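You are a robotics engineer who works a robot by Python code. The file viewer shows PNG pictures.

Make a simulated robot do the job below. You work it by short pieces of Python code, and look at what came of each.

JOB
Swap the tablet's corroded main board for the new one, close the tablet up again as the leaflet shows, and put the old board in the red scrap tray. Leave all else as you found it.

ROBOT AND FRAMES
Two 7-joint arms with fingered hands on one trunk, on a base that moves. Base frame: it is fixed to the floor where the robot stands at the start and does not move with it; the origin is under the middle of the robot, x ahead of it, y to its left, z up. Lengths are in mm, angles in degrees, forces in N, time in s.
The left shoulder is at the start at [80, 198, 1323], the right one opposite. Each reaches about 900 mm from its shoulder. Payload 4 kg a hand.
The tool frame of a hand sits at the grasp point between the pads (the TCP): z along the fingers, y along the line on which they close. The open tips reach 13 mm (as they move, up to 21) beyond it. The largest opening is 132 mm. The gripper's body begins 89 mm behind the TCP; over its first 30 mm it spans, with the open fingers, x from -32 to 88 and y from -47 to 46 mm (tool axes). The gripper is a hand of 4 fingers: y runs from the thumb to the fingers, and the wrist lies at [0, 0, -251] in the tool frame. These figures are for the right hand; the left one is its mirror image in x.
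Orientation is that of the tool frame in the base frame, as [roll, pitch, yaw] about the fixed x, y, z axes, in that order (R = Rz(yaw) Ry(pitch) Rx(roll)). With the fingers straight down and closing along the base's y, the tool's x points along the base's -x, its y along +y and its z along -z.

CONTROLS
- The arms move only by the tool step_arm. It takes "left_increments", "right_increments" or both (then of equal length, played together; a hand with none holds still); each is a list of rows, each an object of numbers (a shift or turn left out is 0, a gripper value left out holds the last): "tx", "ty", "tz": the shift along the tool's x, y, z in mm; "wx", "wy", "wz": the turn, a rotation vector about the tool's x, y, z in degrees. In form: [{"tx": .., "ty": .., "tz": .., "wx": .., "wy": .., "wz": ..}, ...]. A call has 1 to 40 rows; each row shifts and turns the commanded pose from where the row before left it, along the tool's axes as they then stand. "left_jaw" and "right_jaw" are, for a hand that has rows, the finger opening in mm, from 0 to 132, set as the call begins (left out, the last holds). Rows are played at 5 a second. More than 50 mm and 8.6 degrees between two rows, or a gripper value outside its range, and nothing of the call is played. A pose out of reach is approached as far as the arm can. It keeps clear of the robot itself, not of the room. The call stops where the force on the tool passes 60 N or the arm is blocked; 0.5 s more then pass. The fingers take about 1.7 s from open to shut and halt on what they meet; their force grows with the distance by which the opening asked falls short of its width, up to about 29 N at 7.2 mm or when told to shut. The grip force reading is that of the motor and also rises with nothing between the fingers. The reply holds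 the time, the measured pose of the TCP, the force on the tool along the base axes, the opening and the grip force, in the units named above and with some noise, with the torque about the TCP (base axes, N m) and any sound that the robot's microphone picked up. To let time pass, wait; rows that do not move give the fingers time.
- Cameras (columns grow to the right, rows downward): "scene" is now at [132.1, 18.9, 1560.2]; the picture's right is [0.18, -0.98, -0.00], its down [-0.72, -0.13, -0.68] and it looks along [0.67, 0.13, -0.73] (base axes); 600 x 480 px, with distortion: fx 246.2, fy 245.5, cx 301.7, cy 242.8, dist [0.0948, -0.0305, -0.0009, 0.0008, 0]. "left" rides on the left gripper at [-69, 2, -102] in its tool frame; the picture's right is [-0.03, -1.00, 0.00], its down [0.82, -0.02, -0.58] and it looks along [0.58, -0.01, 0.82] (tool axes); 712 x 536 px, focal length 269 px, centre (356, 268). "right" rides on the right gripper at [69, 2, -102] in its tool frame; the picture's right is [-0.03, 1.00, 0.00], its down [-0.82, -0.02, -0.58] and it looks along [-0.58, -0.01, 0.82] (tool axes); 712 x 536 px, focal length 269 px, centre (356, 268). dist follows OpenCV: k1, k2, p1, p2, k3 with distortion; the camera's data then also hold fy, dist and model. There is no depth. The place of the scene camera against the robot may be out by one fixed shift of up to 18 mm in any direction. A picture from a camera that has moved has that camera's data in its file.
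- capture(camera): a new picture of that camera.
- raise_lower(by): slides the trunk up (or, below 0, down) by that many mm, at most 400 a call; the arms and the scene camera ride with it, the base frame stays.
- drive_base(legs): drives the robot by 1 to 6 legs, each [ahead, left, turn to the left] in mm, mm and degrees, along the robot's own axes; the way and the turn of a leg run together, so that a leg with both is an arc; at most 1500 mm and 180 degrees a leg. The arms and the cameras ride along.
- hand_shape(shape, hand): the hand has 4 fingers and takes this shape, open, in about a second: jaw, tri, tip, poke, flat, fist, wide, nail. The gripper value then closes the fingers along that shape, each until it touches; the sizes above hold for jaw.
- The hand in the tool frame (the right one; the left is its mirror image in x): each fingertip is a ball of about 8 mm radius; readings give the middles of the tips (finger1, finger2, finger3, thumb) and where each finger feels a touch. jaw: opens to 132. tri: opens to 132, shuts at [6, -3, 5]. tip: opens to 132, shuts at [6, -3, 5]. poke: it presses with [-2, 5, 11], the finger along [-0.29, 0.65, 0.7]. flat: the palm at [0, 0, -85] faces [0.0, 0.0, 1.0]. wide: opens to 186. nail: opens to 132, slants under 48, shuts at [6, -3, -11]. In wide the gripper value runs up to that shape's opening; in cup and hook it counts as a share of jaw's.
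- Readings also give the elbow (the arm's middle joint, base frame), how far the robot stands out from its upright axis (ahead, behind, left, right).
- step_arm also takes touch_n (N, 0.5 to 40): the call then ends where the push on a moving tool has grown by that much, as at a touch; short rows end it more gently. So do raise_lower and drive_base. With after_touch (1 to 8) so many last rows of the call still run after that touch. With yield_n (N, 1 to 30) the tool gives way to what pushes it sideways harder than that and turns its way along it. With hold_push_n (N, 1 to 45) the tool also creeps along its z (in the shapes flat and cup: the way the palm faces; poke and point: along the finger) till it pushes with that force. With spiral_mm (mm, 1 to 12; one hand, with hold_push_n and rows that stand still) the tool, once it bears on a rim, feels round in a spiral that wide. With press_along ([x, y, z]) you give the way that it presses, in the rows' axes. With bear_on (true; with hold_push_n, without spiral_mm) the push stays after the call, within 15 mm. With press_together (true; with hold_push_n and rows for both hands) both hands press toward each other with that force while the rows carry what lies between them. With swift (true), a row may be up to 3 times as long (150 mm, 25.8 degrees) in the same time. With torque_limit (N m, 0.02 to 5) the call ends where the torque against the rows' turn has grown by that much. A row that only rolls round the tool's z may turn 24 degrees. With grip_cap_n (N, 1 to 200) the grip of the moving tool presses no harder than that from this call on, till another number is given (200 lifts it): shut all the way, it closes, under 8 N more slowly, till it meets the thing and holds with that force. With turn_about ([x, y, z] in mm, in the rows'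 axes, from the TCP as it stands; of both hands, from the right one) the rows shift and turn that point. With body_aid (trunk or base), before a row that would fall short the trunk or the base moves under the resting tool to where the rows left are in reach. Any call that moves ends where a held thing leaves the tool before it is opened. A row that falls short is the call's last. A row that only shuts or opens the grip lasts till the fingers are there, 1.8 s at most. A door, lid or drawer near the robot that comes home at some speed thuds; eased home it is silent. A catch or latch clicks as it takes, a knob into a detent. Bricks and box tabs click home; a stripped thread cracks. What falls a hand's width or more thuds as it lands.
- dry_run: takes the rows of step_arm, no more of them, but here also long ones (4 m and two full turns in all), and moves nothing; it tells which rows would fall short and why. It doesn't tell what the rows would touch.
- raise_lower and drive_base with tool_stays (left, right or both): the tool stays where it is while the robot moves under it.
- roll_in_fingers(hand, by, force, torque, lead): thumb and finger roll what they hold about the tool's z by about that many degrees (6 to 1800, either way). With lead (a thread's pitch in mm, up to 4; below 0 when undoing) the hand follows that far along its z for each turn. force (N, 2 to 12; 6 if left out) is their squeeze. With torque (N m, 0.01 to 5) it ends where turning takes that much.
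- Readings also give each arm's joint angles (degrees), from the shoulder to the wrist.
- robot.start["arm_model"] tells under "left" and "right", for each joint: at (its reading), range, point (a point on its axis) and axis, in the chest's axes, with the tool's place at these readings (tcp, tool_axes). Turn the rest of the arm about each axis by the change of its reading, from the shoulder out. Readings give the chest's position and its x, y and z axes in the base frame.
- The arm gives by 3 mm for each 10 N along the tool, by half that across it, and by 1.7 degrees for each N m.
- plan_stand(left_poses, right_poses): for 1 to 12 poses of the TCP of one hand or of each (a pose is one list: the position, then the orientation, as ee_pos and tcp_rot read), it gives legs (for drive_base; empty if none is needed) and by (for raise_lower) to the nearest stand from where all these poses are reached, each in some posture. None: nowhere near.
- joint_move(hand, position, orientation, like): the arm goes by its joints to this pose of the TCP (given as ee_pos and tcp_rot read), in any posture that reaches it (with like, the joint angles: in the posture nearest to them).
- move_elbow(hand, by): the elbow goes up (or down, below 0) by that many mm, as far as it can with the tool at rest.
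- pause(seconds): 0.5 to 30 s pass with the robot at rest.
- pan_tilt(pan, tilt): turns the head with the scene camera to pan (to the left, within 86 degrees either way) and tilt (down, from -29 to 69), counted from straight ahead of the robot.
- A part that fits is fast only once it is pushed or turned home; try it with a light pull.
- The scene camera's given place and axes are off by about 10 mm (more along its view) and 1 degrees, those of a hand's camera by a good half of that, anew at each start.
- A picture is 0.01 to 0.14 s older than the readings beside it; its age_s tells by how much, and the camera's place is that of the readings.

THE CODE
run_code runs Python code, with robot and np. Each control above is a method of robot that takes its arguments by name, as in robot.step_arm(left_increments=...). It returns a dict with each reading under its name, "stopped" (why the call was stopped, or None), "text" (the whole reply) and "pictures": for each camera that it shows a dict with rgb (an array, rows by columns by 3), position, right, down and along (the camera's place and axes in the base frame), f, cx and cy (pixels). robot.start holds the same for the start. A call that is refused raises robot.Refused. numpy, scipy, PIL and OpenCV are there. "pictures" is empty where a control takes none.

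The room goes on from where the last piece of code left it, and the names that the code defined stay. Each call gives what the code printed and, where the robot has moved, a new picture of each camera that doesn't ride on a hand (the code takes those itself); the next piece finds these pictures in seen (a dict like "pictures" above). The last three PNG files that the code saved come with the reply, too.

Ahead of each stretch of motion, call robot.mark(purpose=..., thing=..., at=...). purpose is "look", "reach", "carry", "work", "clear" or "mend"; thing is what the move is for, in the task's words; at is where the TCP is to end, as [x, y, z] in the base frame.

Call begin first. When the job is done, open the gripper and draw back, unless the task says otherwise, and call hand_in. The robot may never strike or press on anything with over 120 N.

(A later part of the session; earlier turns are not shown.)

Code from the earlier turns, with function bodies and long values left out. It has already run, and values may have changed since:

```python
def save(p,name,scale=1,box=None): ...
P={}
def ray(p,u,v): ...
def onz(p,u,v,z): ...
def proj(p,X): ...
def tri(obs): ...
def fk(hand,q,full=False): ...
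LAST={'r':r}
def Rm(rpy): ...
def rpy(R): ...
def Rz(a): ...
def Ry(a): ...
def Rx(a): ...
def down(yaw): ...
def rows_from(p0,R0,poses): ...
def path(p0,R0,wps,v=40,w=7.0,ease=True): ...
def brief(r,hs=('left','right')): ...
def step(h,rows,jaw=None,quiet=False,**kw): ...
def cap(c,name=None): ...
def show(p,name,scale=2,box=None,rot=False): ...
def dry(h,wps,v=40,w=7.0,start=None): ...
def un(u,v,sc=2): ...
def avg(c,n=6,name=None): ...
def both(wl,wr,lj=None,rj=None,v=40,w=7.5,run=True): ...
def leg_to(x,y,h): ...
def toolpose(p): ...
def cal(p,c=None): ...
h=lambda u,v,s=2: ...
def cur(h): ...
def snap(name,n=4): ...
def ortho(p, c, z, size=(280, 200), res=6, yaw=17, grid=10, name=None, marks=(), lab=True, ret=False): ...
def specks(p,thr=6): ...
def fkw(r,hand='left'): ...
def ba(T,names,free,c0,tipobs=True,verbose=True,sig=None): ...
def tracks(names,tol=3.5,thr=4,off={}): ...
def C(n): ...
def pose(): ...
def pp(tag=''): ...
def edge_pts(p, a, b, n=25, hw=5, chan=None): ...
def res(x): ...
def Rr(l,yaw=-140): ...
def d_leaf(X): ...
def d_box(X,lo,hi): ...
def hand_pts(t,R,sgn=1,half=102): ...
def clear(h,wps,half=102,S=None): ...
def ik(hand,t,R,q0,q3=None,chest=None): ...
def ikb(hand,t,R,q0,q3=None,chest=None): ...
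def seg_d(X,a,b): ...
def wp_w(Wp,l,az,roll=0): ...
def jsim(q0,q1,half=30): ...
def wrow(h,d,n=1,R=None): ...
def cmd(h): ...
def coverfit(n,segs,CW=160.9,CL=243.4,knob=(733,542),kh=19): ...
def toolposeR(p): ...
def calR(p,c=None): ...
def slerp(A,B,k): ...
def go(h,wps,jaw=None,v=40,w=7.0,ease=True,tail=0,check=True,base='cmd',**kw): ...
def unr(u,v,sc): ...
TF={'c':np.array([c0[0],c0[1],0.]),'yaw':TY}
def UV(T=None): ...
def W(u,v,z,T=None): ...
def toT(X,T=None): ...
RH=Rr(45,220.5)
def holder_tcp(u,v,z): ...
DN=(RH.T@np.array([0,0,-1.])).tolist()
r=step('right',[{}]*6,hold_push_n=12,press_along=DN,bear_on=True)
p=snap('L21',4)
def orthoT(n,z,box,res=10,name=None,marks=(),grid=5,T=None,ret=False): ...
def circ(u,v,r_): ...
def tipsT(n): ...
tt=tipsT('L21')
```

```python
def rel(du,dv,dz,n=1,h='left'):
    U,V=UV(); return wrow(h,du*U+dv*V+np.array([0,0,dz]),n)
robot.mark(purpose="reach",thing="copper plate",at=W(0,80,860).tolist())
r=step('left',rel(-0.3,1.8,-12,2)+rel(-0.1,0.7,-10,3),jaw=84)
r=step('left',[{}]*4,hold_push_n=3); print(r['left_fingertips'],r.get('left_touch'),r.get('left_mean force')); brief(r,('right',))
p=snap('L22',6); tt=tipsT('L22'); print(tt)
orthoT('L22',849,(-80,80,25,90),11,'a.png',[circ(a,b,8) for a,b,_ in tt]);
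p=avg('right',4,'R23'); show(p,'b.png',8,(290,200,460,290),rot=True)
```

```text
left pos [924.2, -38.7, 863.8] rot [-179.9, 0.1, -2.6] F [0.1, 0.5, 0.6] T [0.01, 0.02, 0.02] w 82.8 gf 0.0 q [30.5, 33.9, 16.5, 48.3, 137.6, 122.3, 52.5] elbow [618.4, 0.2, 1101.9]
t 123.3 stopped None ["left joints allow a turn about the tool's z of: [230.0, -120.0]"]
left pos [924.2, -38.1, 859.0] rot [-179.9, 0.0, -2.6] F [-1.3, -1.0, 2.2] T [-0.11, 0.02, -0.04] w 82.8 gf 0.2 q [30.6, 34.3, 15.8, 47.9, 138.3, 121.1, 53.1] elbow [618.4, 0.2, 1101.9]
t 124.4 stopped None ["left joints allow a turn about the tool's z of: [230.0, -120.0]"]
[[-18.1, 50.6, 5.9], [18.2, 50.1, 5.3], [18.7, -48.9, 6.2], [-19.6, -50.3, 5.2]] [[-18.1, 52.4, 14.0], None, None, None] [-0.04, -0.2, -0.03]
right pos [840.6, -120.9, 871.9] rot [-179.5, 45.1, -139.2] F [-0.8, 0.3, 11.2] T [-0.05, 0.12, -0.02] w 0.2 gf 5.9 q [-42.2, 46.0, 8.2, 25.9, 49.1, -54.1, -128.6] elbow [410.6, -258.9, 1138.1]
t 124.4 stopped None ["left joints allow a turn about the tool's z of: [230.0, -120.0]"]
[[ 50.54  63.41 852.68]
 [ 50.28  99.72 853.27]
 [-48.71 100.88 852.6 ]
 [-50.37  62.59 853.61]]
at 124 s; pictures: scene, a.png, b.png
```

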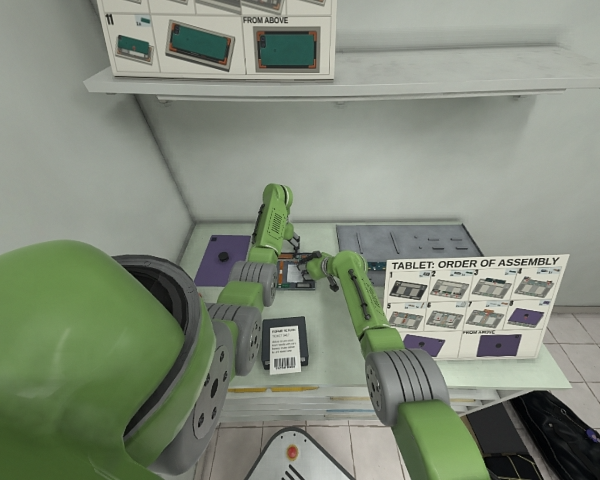

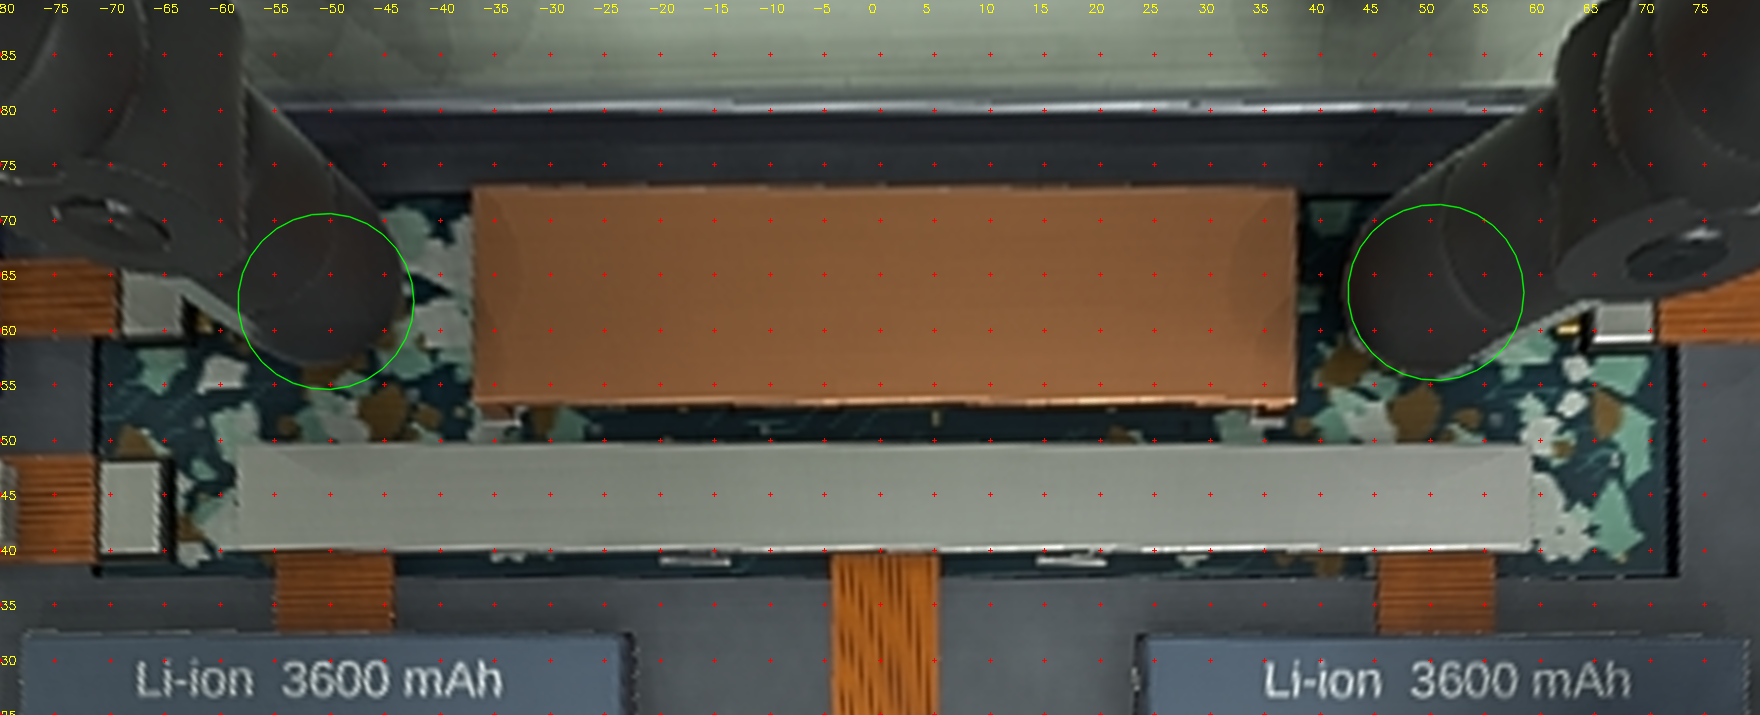

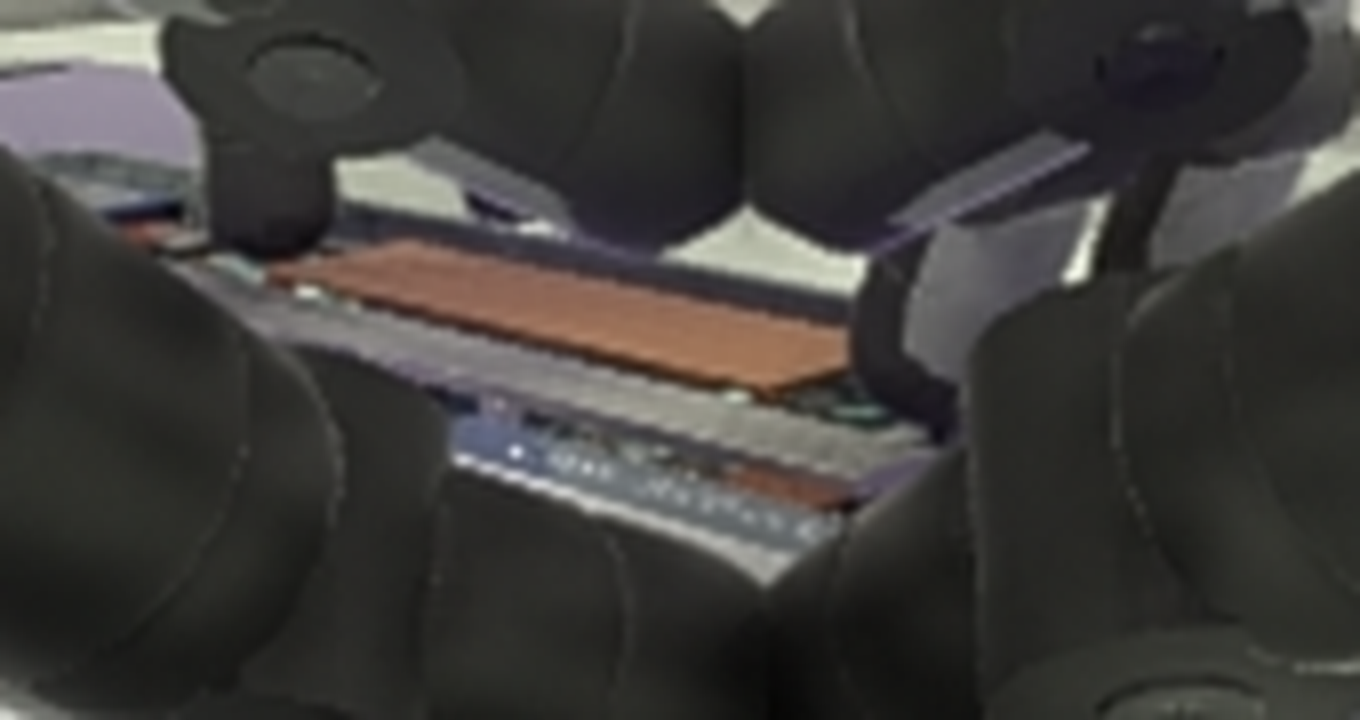

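```python
robot.mark(purpose="work",thing="copper plate",at=W(0,80,870).tolist())
r=step('left',[{'wx':0.4}]+[{}]*6,jaw=58,hold_push_n=4,grip_cap_n=14); print(r['left_fingertips'],r.get('left_touch'),r.get('left_mean force'))
p=snap('pl_grip',6)
orthoT('pl_grip',849,(-80,80,25,90),11,'a.png',[circ(a,b,8) for a,b,_ in tipsT('pl_grip')]);
if r['left_grip_force']>4:
    r=step('left',rel(0,0,4,4)+[{}]*2); print(r['left_fingertips'],r.get('left_touch'),r.get('left_mean force'),r.get('right_mean force'))
    p=snap('L23',4); orthoT('L23',849,(-80,80,25,90),11,'b.png');
p=avg('right',4,'R24'); show(p,'c.png',8,(290,200,460,290),rot=True)
```

```text
left pos [923.8, -38.9, 853.5] rot [-179.7, 0.1, -2.4] F [0.7, -1.5, 0.6] T [-0.02, 0.02, 0.0] w 56.6 gf 0.2 q [30.3, 34.3, 15.3, 47.8, 138.5, 120.4, 54.1] elbow [618.1, 0.6, 1102.8]
t 126.6 stopped stopped in row 7 (left hand): the held thing left the tool; the commanded pose is now the measured one ["left joints allow a turn about the tool's z of: [230.0, -120.0]", 'stopped in row 7 (left hand): the held thing left the tool; the commanded pose is now the measured one']
[[-18.6, 37.2, -5.3], [17.3, 37.4, -3.6], [17.5, -36.4, -4.1], [-19.2, -37.2, -4.2]] None [0.19, -2.31, 1.17]
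at 127 s; pictures: scene, a.png, c.png
```

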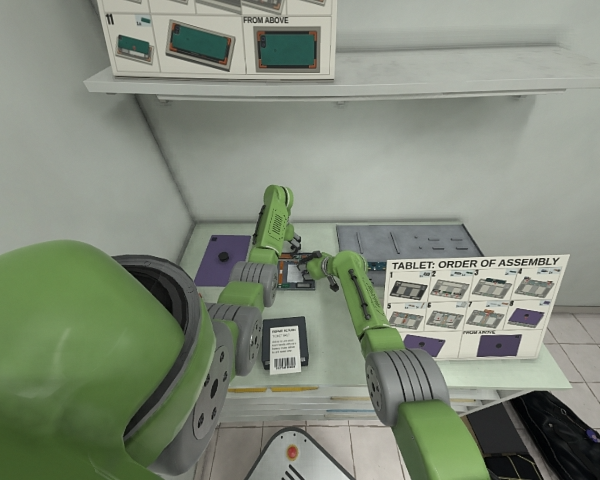

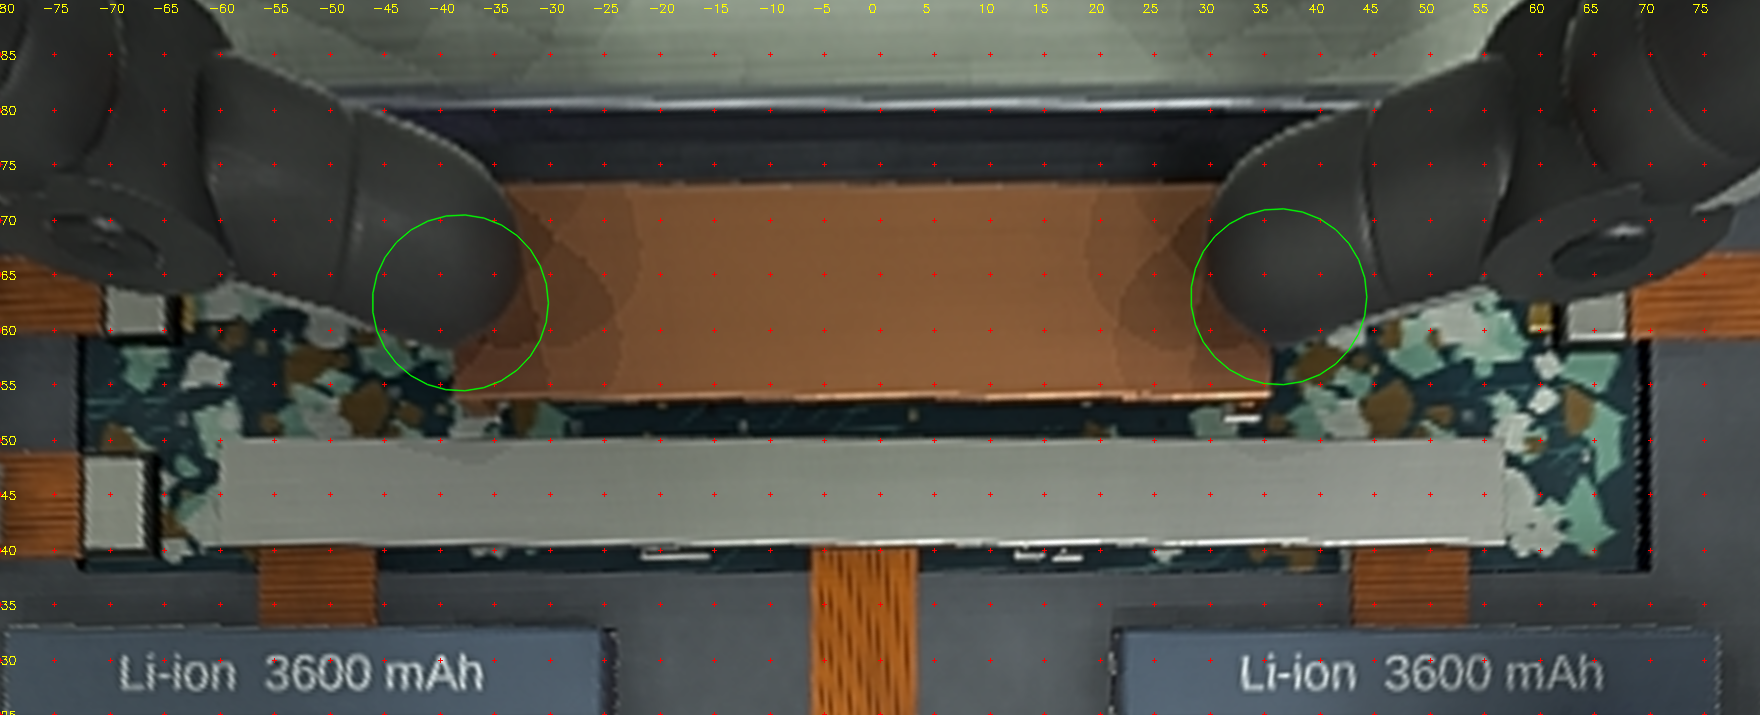

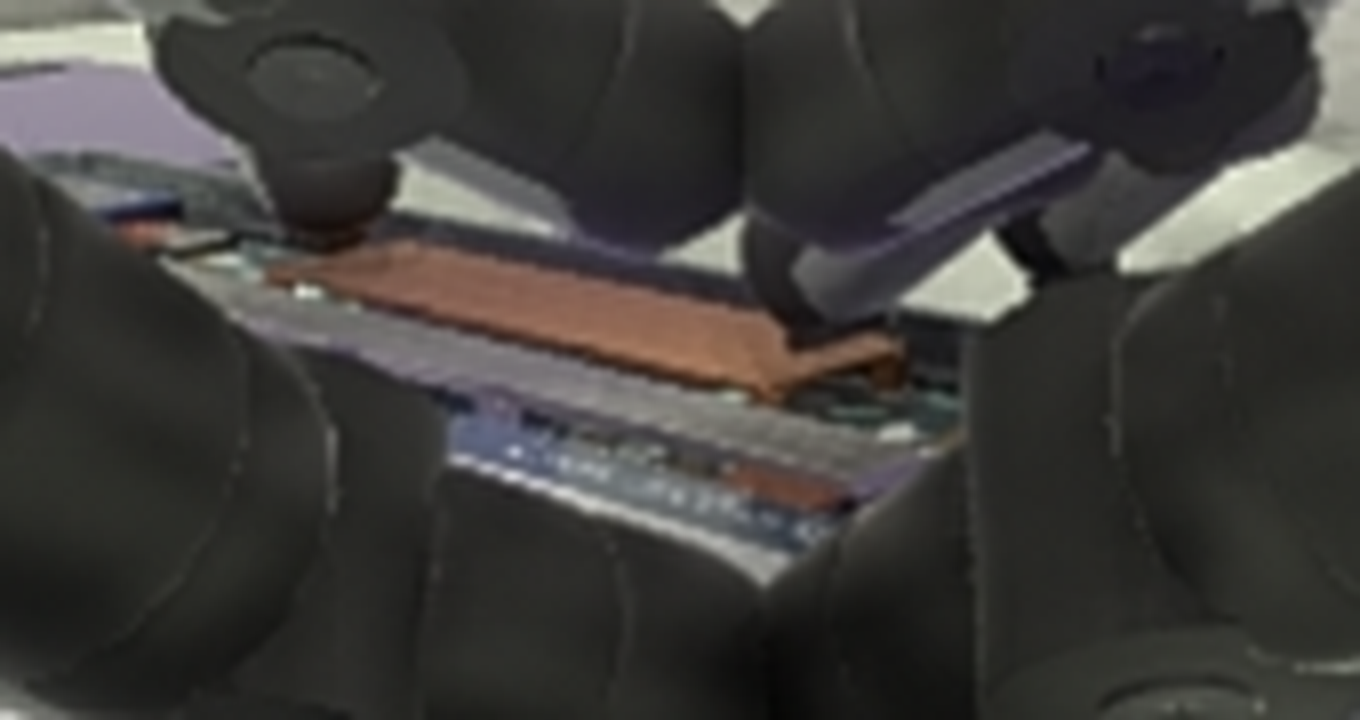

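```python
robot.mark(purpose="mend",thing="copper plate",at=W(0,80,860).tolist())
r=step('left',rel(0,0,18,2))
r=robot.hand_shape(shape='tip',hand='left'); LAST['r']=r
r=step('left',[{}]*2+rel(0,0,-7,4),jaw=82); print(r['left_fingertips'])
p=snap('L24',4); tt=tipsT('L24'); print(tt)
orthoT('L24',849,(-80,80,25,90),11,'a.png',[circ(a,b,8) for a,b,_ in tt]);
```

```text
left pos [923.5, -38.4, 872.8] rot [-179.7, 0.1, -2.5] F [0.5, 0.9, 1.5] T [0.04, 0.0, -0.01] w 57.5 gf 0.0 q [30.3, 33.6, 17.7, 48.6, 136.2, 124.4, 51.7] elbow [616.4, -2.5, 1106.6]
t 128.1 stopped None ["left joints allow a turn about the tool's z of: [230.0, -120.0]"]
left pos [923.7, -39.3, 865.6] rot [-179.7, 0.1, -2.5] F [0.4, -0.8, 0.6] T [-0.02, 0.02, 0.0] w 81.2 gf 0.0 q [30.3, 34.0, 16.7, 48.3, 137.2, 122.8, 52.6] elbow [620.2, -0.1, 1107.3]
t 131.8 stopped None ["left joints allow a turn about the tool's z of: [230.0, -120.0]"]
[[-17.7, 49.1, 4.9], [18.2, 47.9, 5.5], [17.8, -49.3, 4.9], [-19.9, -49.0, 4.6]]
[[ 49.18  63.5  859.75]
 [ 48.12  99.4  859.08]
 [-49.07  99.4  860.22]
 [-48.93  61.7  860.59]]
at 132 s; pictures: scene, a.png
```

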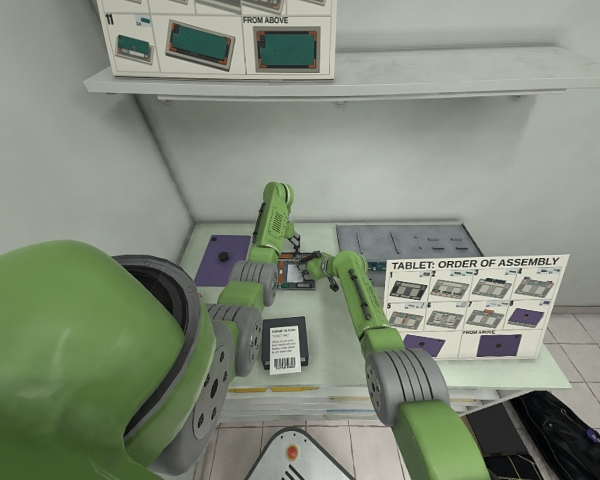

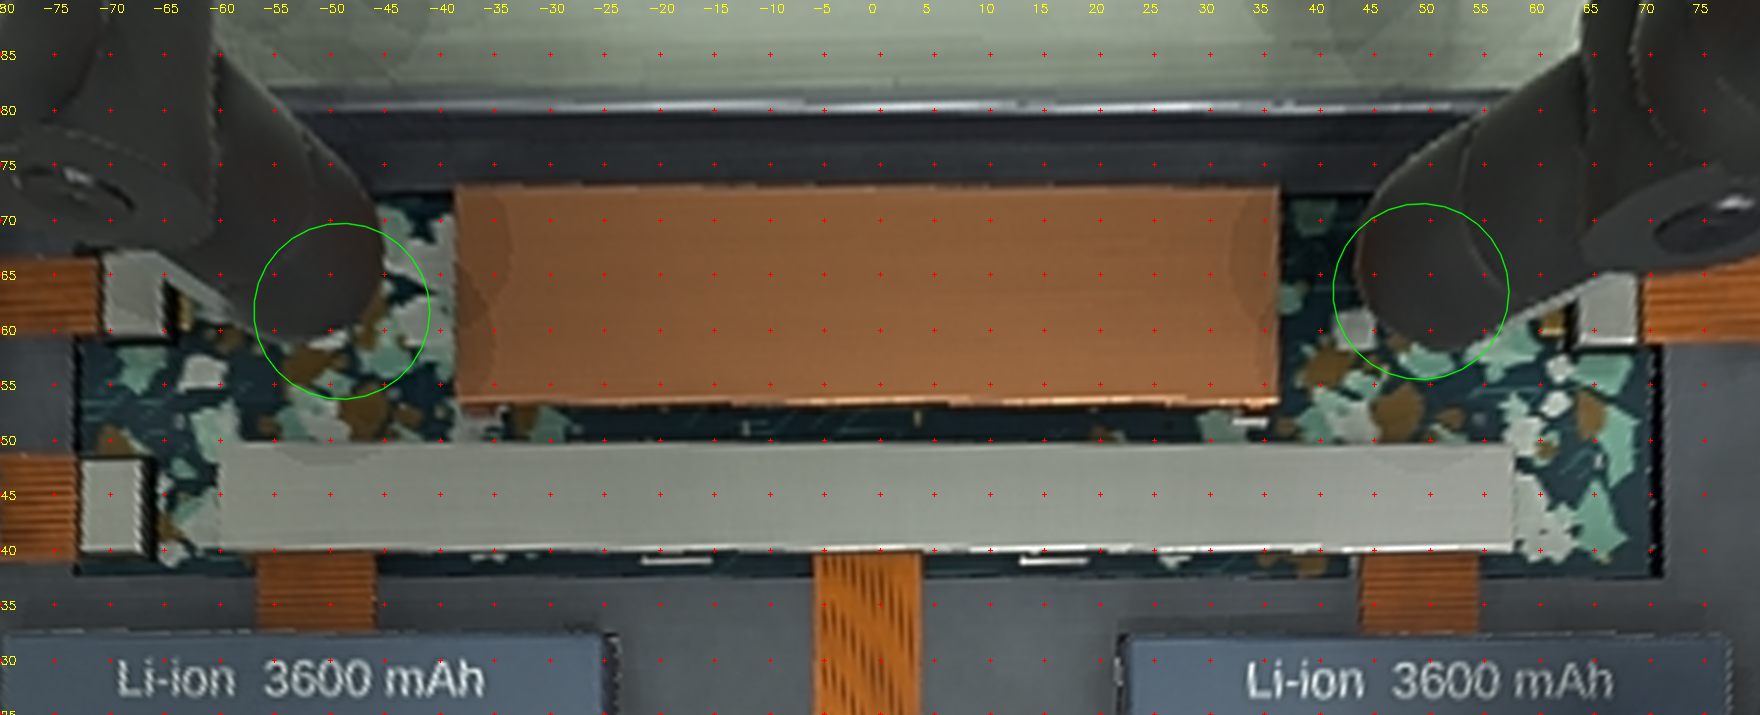

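```python
r=step('left',rel(-0.7,0.2,-6,2)+[{}]*3,hold_push_n=4); print(r['left_fingertips'],r.get('left_touch'))
r=step('left',[{}]*6,jaw=60,hold_push_n=4,grip_cap_n=14); print(r['left_fingertips'],r.get('left_touch'),r.get('left_mean force'))
p=snap('pl_grip',6)
orthoT('pl_grip',849,(-80,80,25,90),11,'a.png',[circ(a,b,8) for a,b,_ in tipsT('pl_grip')]);
if r['left_grip_force']>3 and r['stopped'] is None:
    robot.mark(purpose="work",thing="copper plate",at=W(0,80,870).tolist())
    r=step('left',rel(0,0,5,5)+[{}]*2); print(r['left_fingertips'],r.get('left_touch'),r.get('left_mean force'),r.get('right_mean force'))
    p=snap('L25',4); orthoT('L25',849,(-80,80,25,90),11,'b.png');
p=avg('right',4,'R24'); show(p,'c.png',8,(290,200,460,290),rot=True)
```

```text
left pos [924.5, -37.6, 858.5] rot [179.9, 0.2, -2.5] F [-0.7, 0.8, 2.8] T [-0.19, 0.05, -0.03] w 81.1 gf 0.1 q [30.6, 34.8, 15.2, 47.4, 138.8, 120.7, 53.5] elbow [622.4, 1.8, 1106.1]
t 133.0 stopped None ["left joints allow a turn about the tool's z of: [230.0, -120.0]"]
[[-17.7, 49.1, 4.9], [18.2, 47.9, 5.5], [17.8, -49.3, 4.9], [-19.9, -49.0, 4.6]] [[-17.8, 51.8, 13.7], None, None, None]
left pos [924.3, -40.0, 861.7] rot [179.9, 0.1, -2.3] F [-0.3, -0.3, 4.9] T [-0.17, 0.07, 0.06] w 53.1 gf 1.1 q [30.4, 34.6, 15.7, 47.7, 138.3, 121.3, 53.4] elbow [618.6, -0.5, 1107.1]
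t 135.1 stopped None ["left joints allow a turn about the tool's z of: [230.0, -120.0]"]
[[-17.7, 36.2, 4.1], [17.8, 31.0, 4.5], [18.1, -30.9, 4.8], [-19.0, -34.6, 5.0]] [[-19.4, 36.7, 12.8], None, None, [-21.5, -37.4, 13.1]] [0.33, -0.38, 5.54]
at 135 s; pictures: scene, a.png, c.png
```

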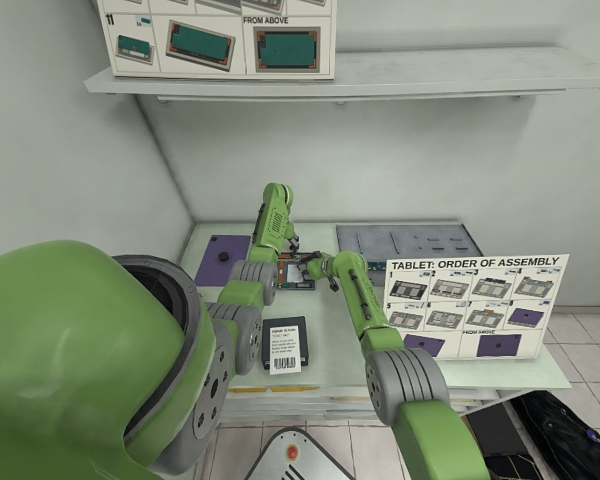

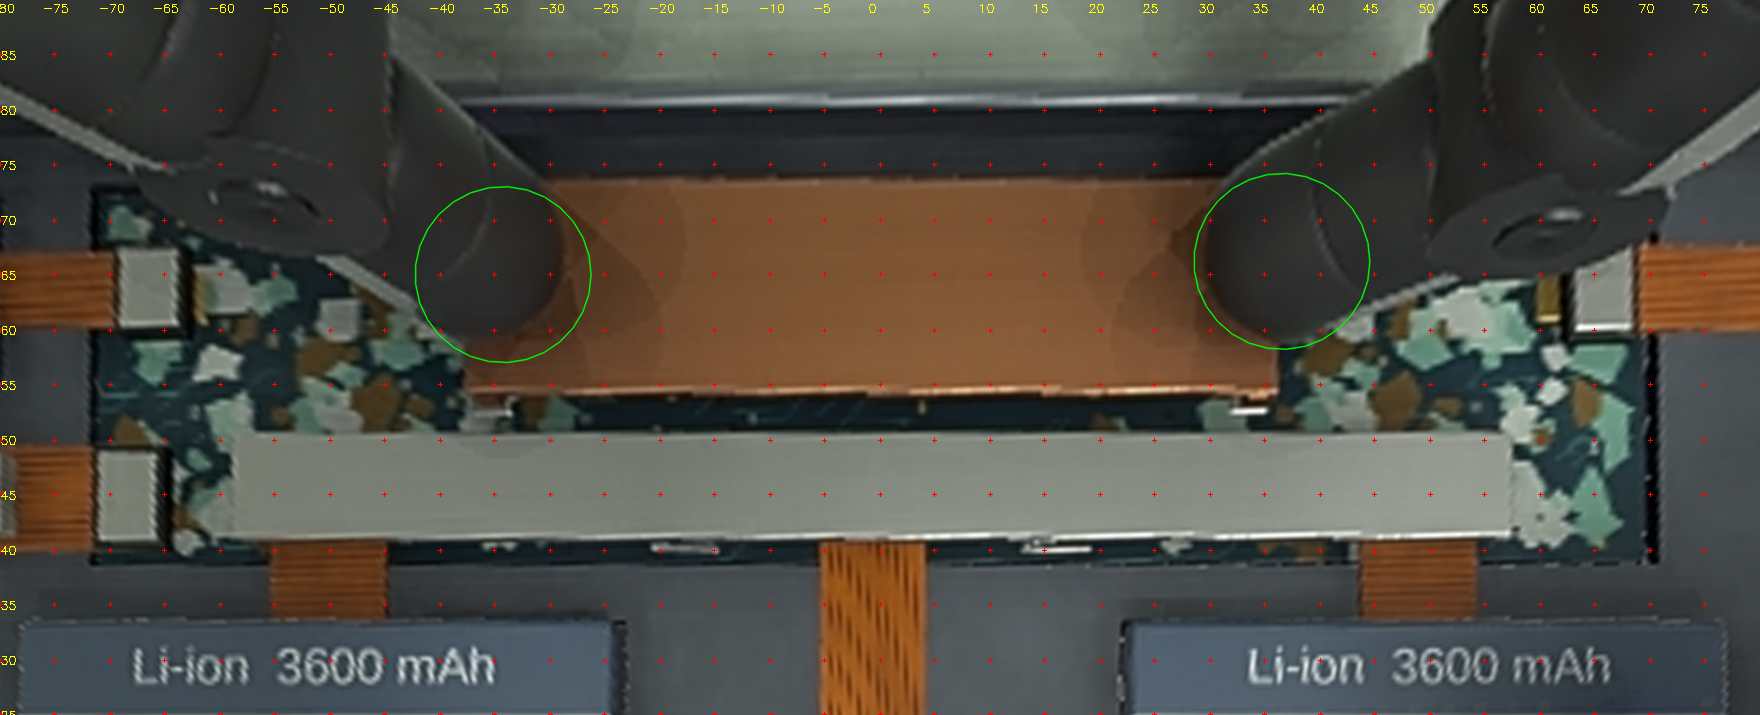

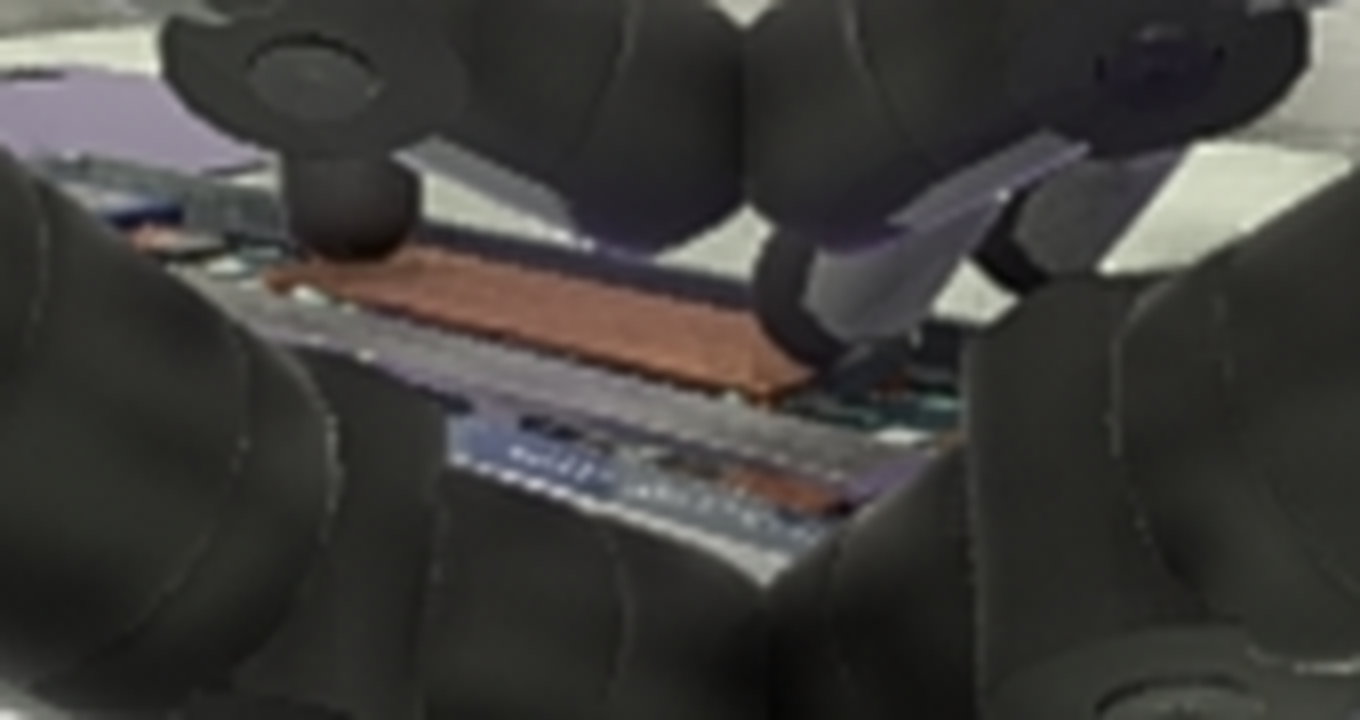

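```python
show(P['L20'],'a.png',9,(0,0,190,180),rot=True)
show(P['R10'],'b.png',14,(310,170,420,240),rot=True)
show(P['R21'],'c.png',14,(290,240,410,320),rot=True)
```

```text
at 135 s; pictures: a.png, b.png, c.png
```

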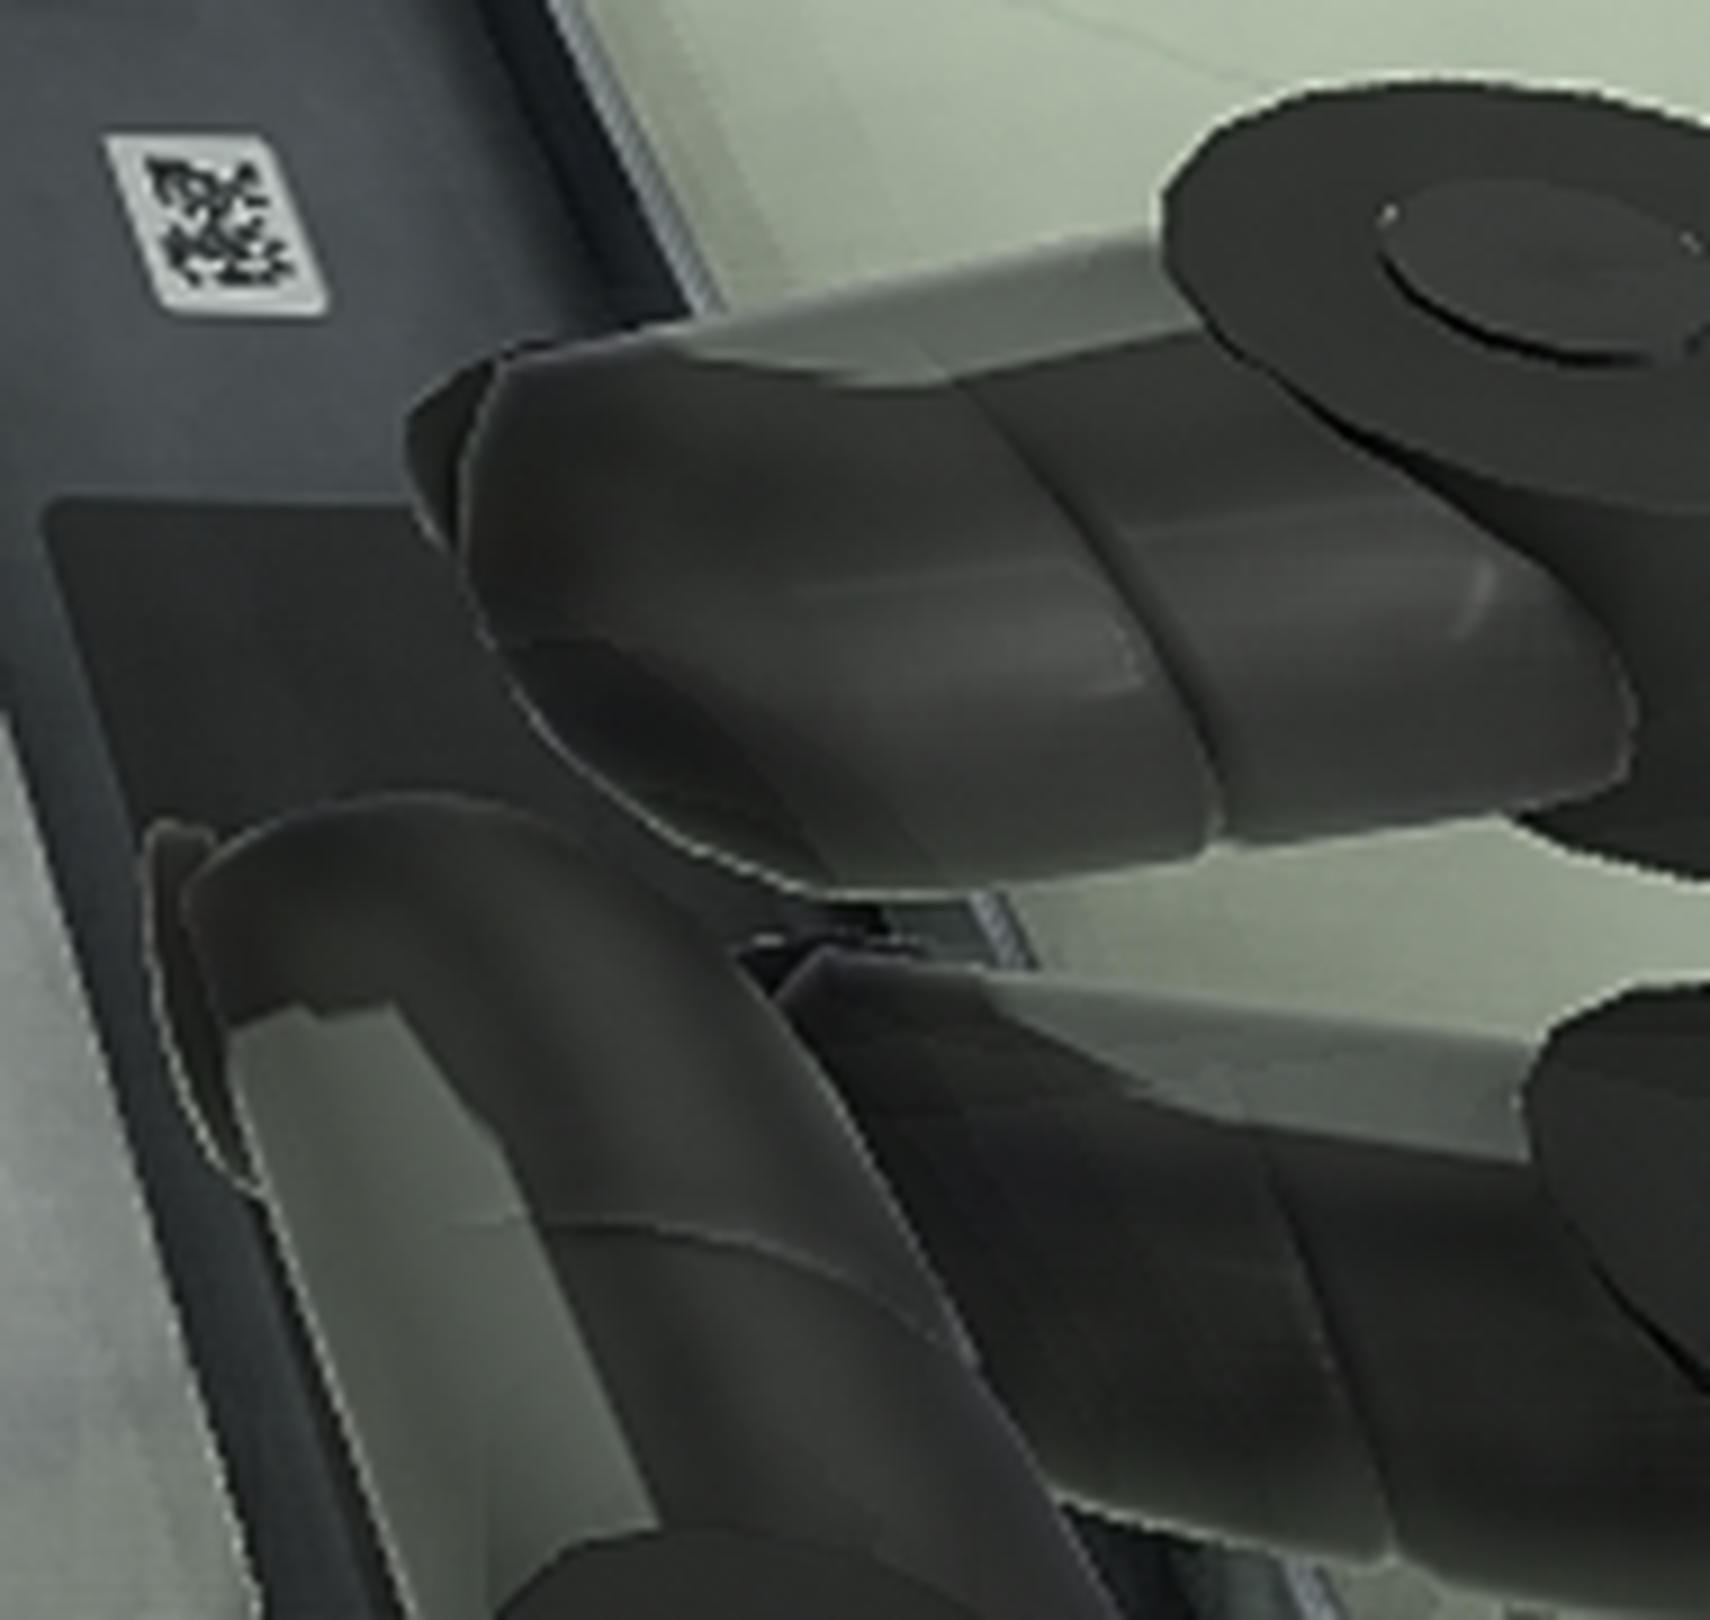

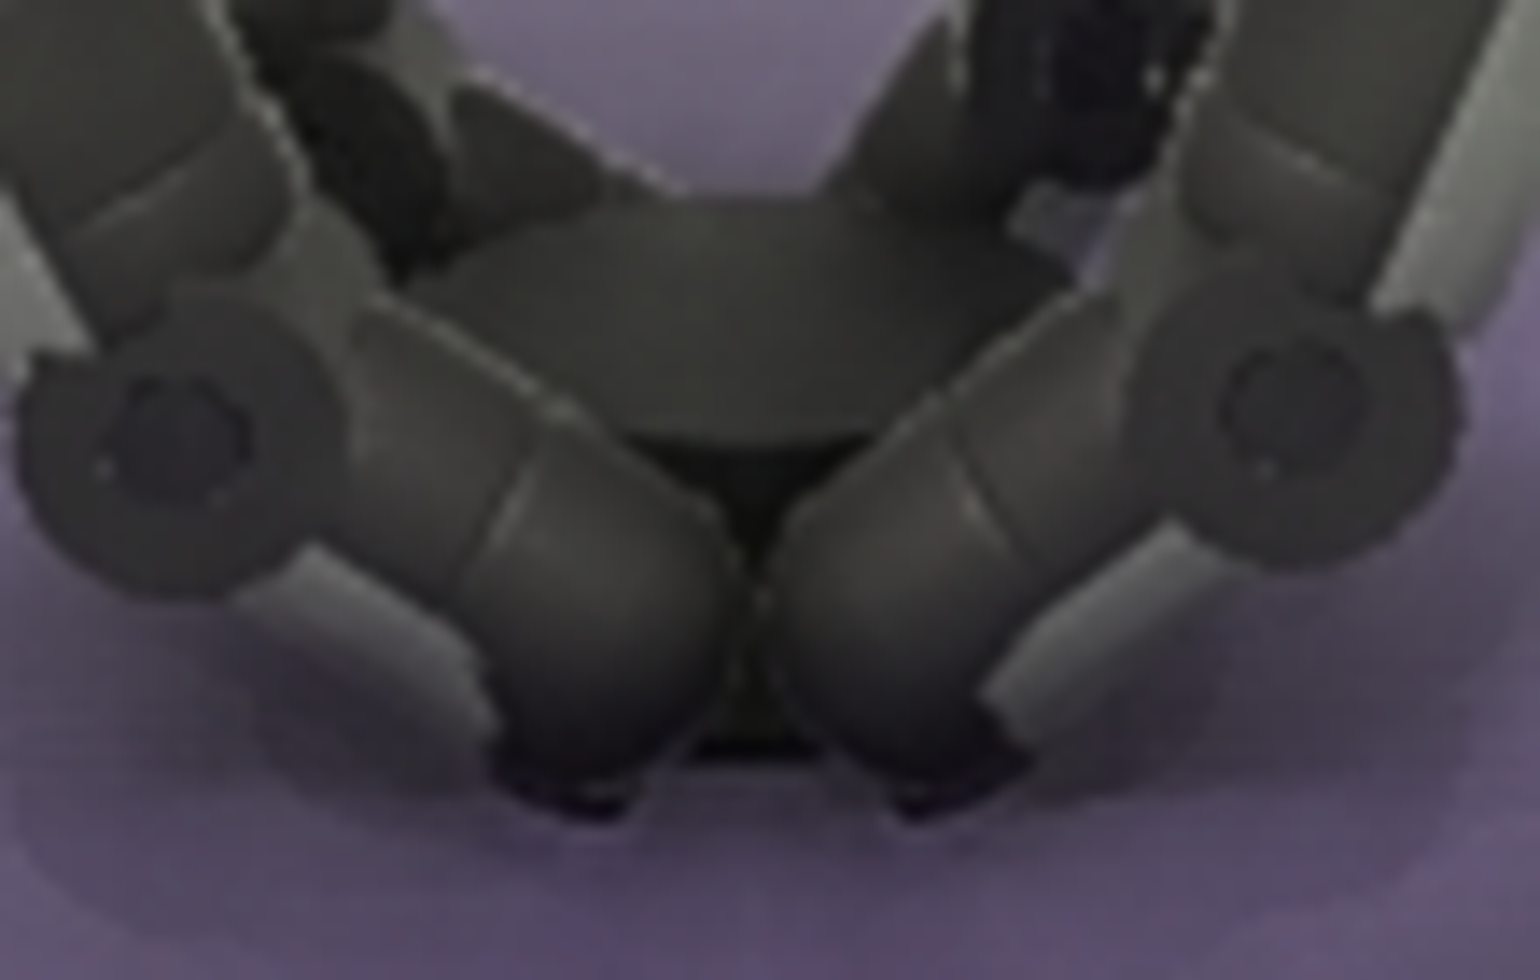

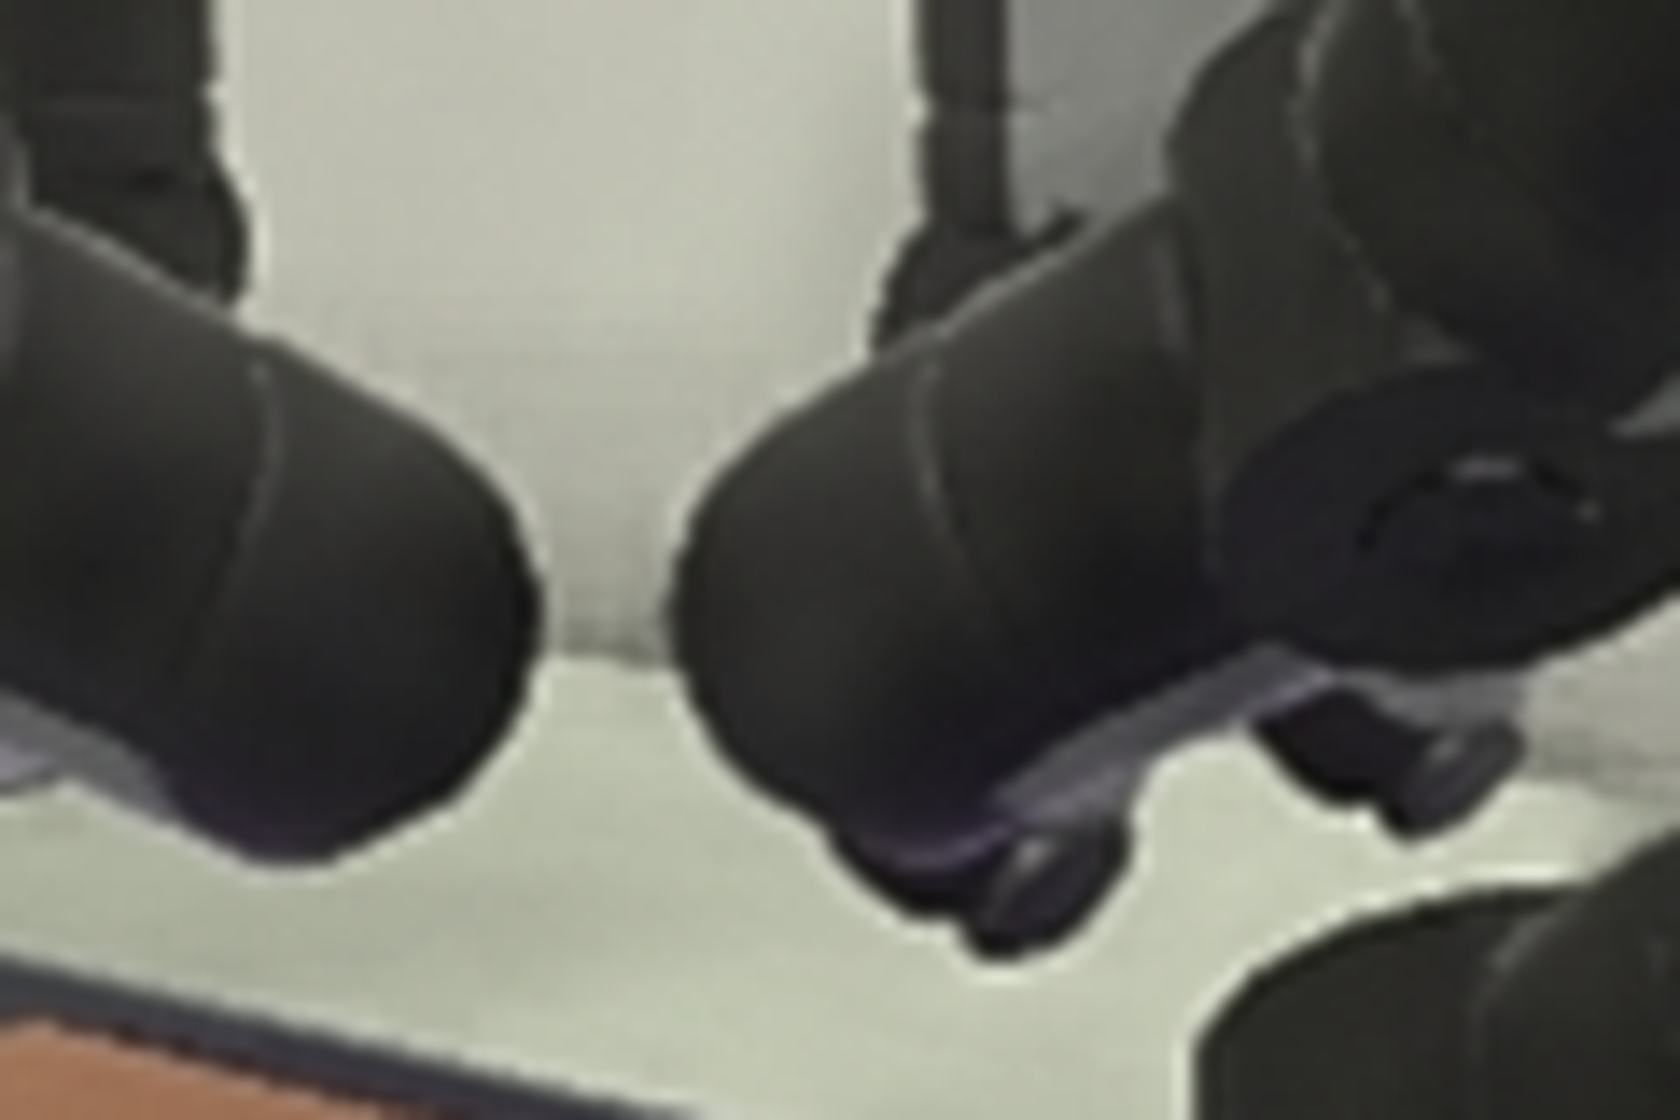

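```python
r=step('left',[{}]*5,jaw=40,hold_push_n=6,grip_cap_n=10); print(r['left_fingertips'],r.get('left_touch'),r.get('left_mean force'))
p=snap('pl_grip',6)
orthoT('pl_grip',849,(-80,80,25,90),11,'a.png',[circ(a,b,8) for a,b,_ in tipsT('pl_grip')]);
p=avg('right',4,'R24'); show(p,'c.png',8,(290,200,460,290),rot=True)
```

```text
left pos [924.3, -39.9, 861.5] rot [179.9, 0.1, -2.3] F [1.6, -0.2, 5.8] T [-0.17, 0.07, 0.07] w 47.7 gf 10.3 q [30.5, 34.6, 15.7, 47.8, 138.4, 121.3, 53.4] elbow [618.6, -0.5, 1107.1]
t 136.5 stopped None ["left joints allow a turn about the tool's z of: [230.0, -120.0]"]
[[-17.7, 36.2, 4.1], [17.8, 18.6, 1.9], [17.7, -17.2, 2.1], [-19.0, -34.6, 5.0]] [[-20.1, 37.3, 12.6], None, None, [-22.0, -37.6, 13.1]] [1.03, -0.19, 5.77]
at 137 s; pictures: scene, a.png, c.png
```

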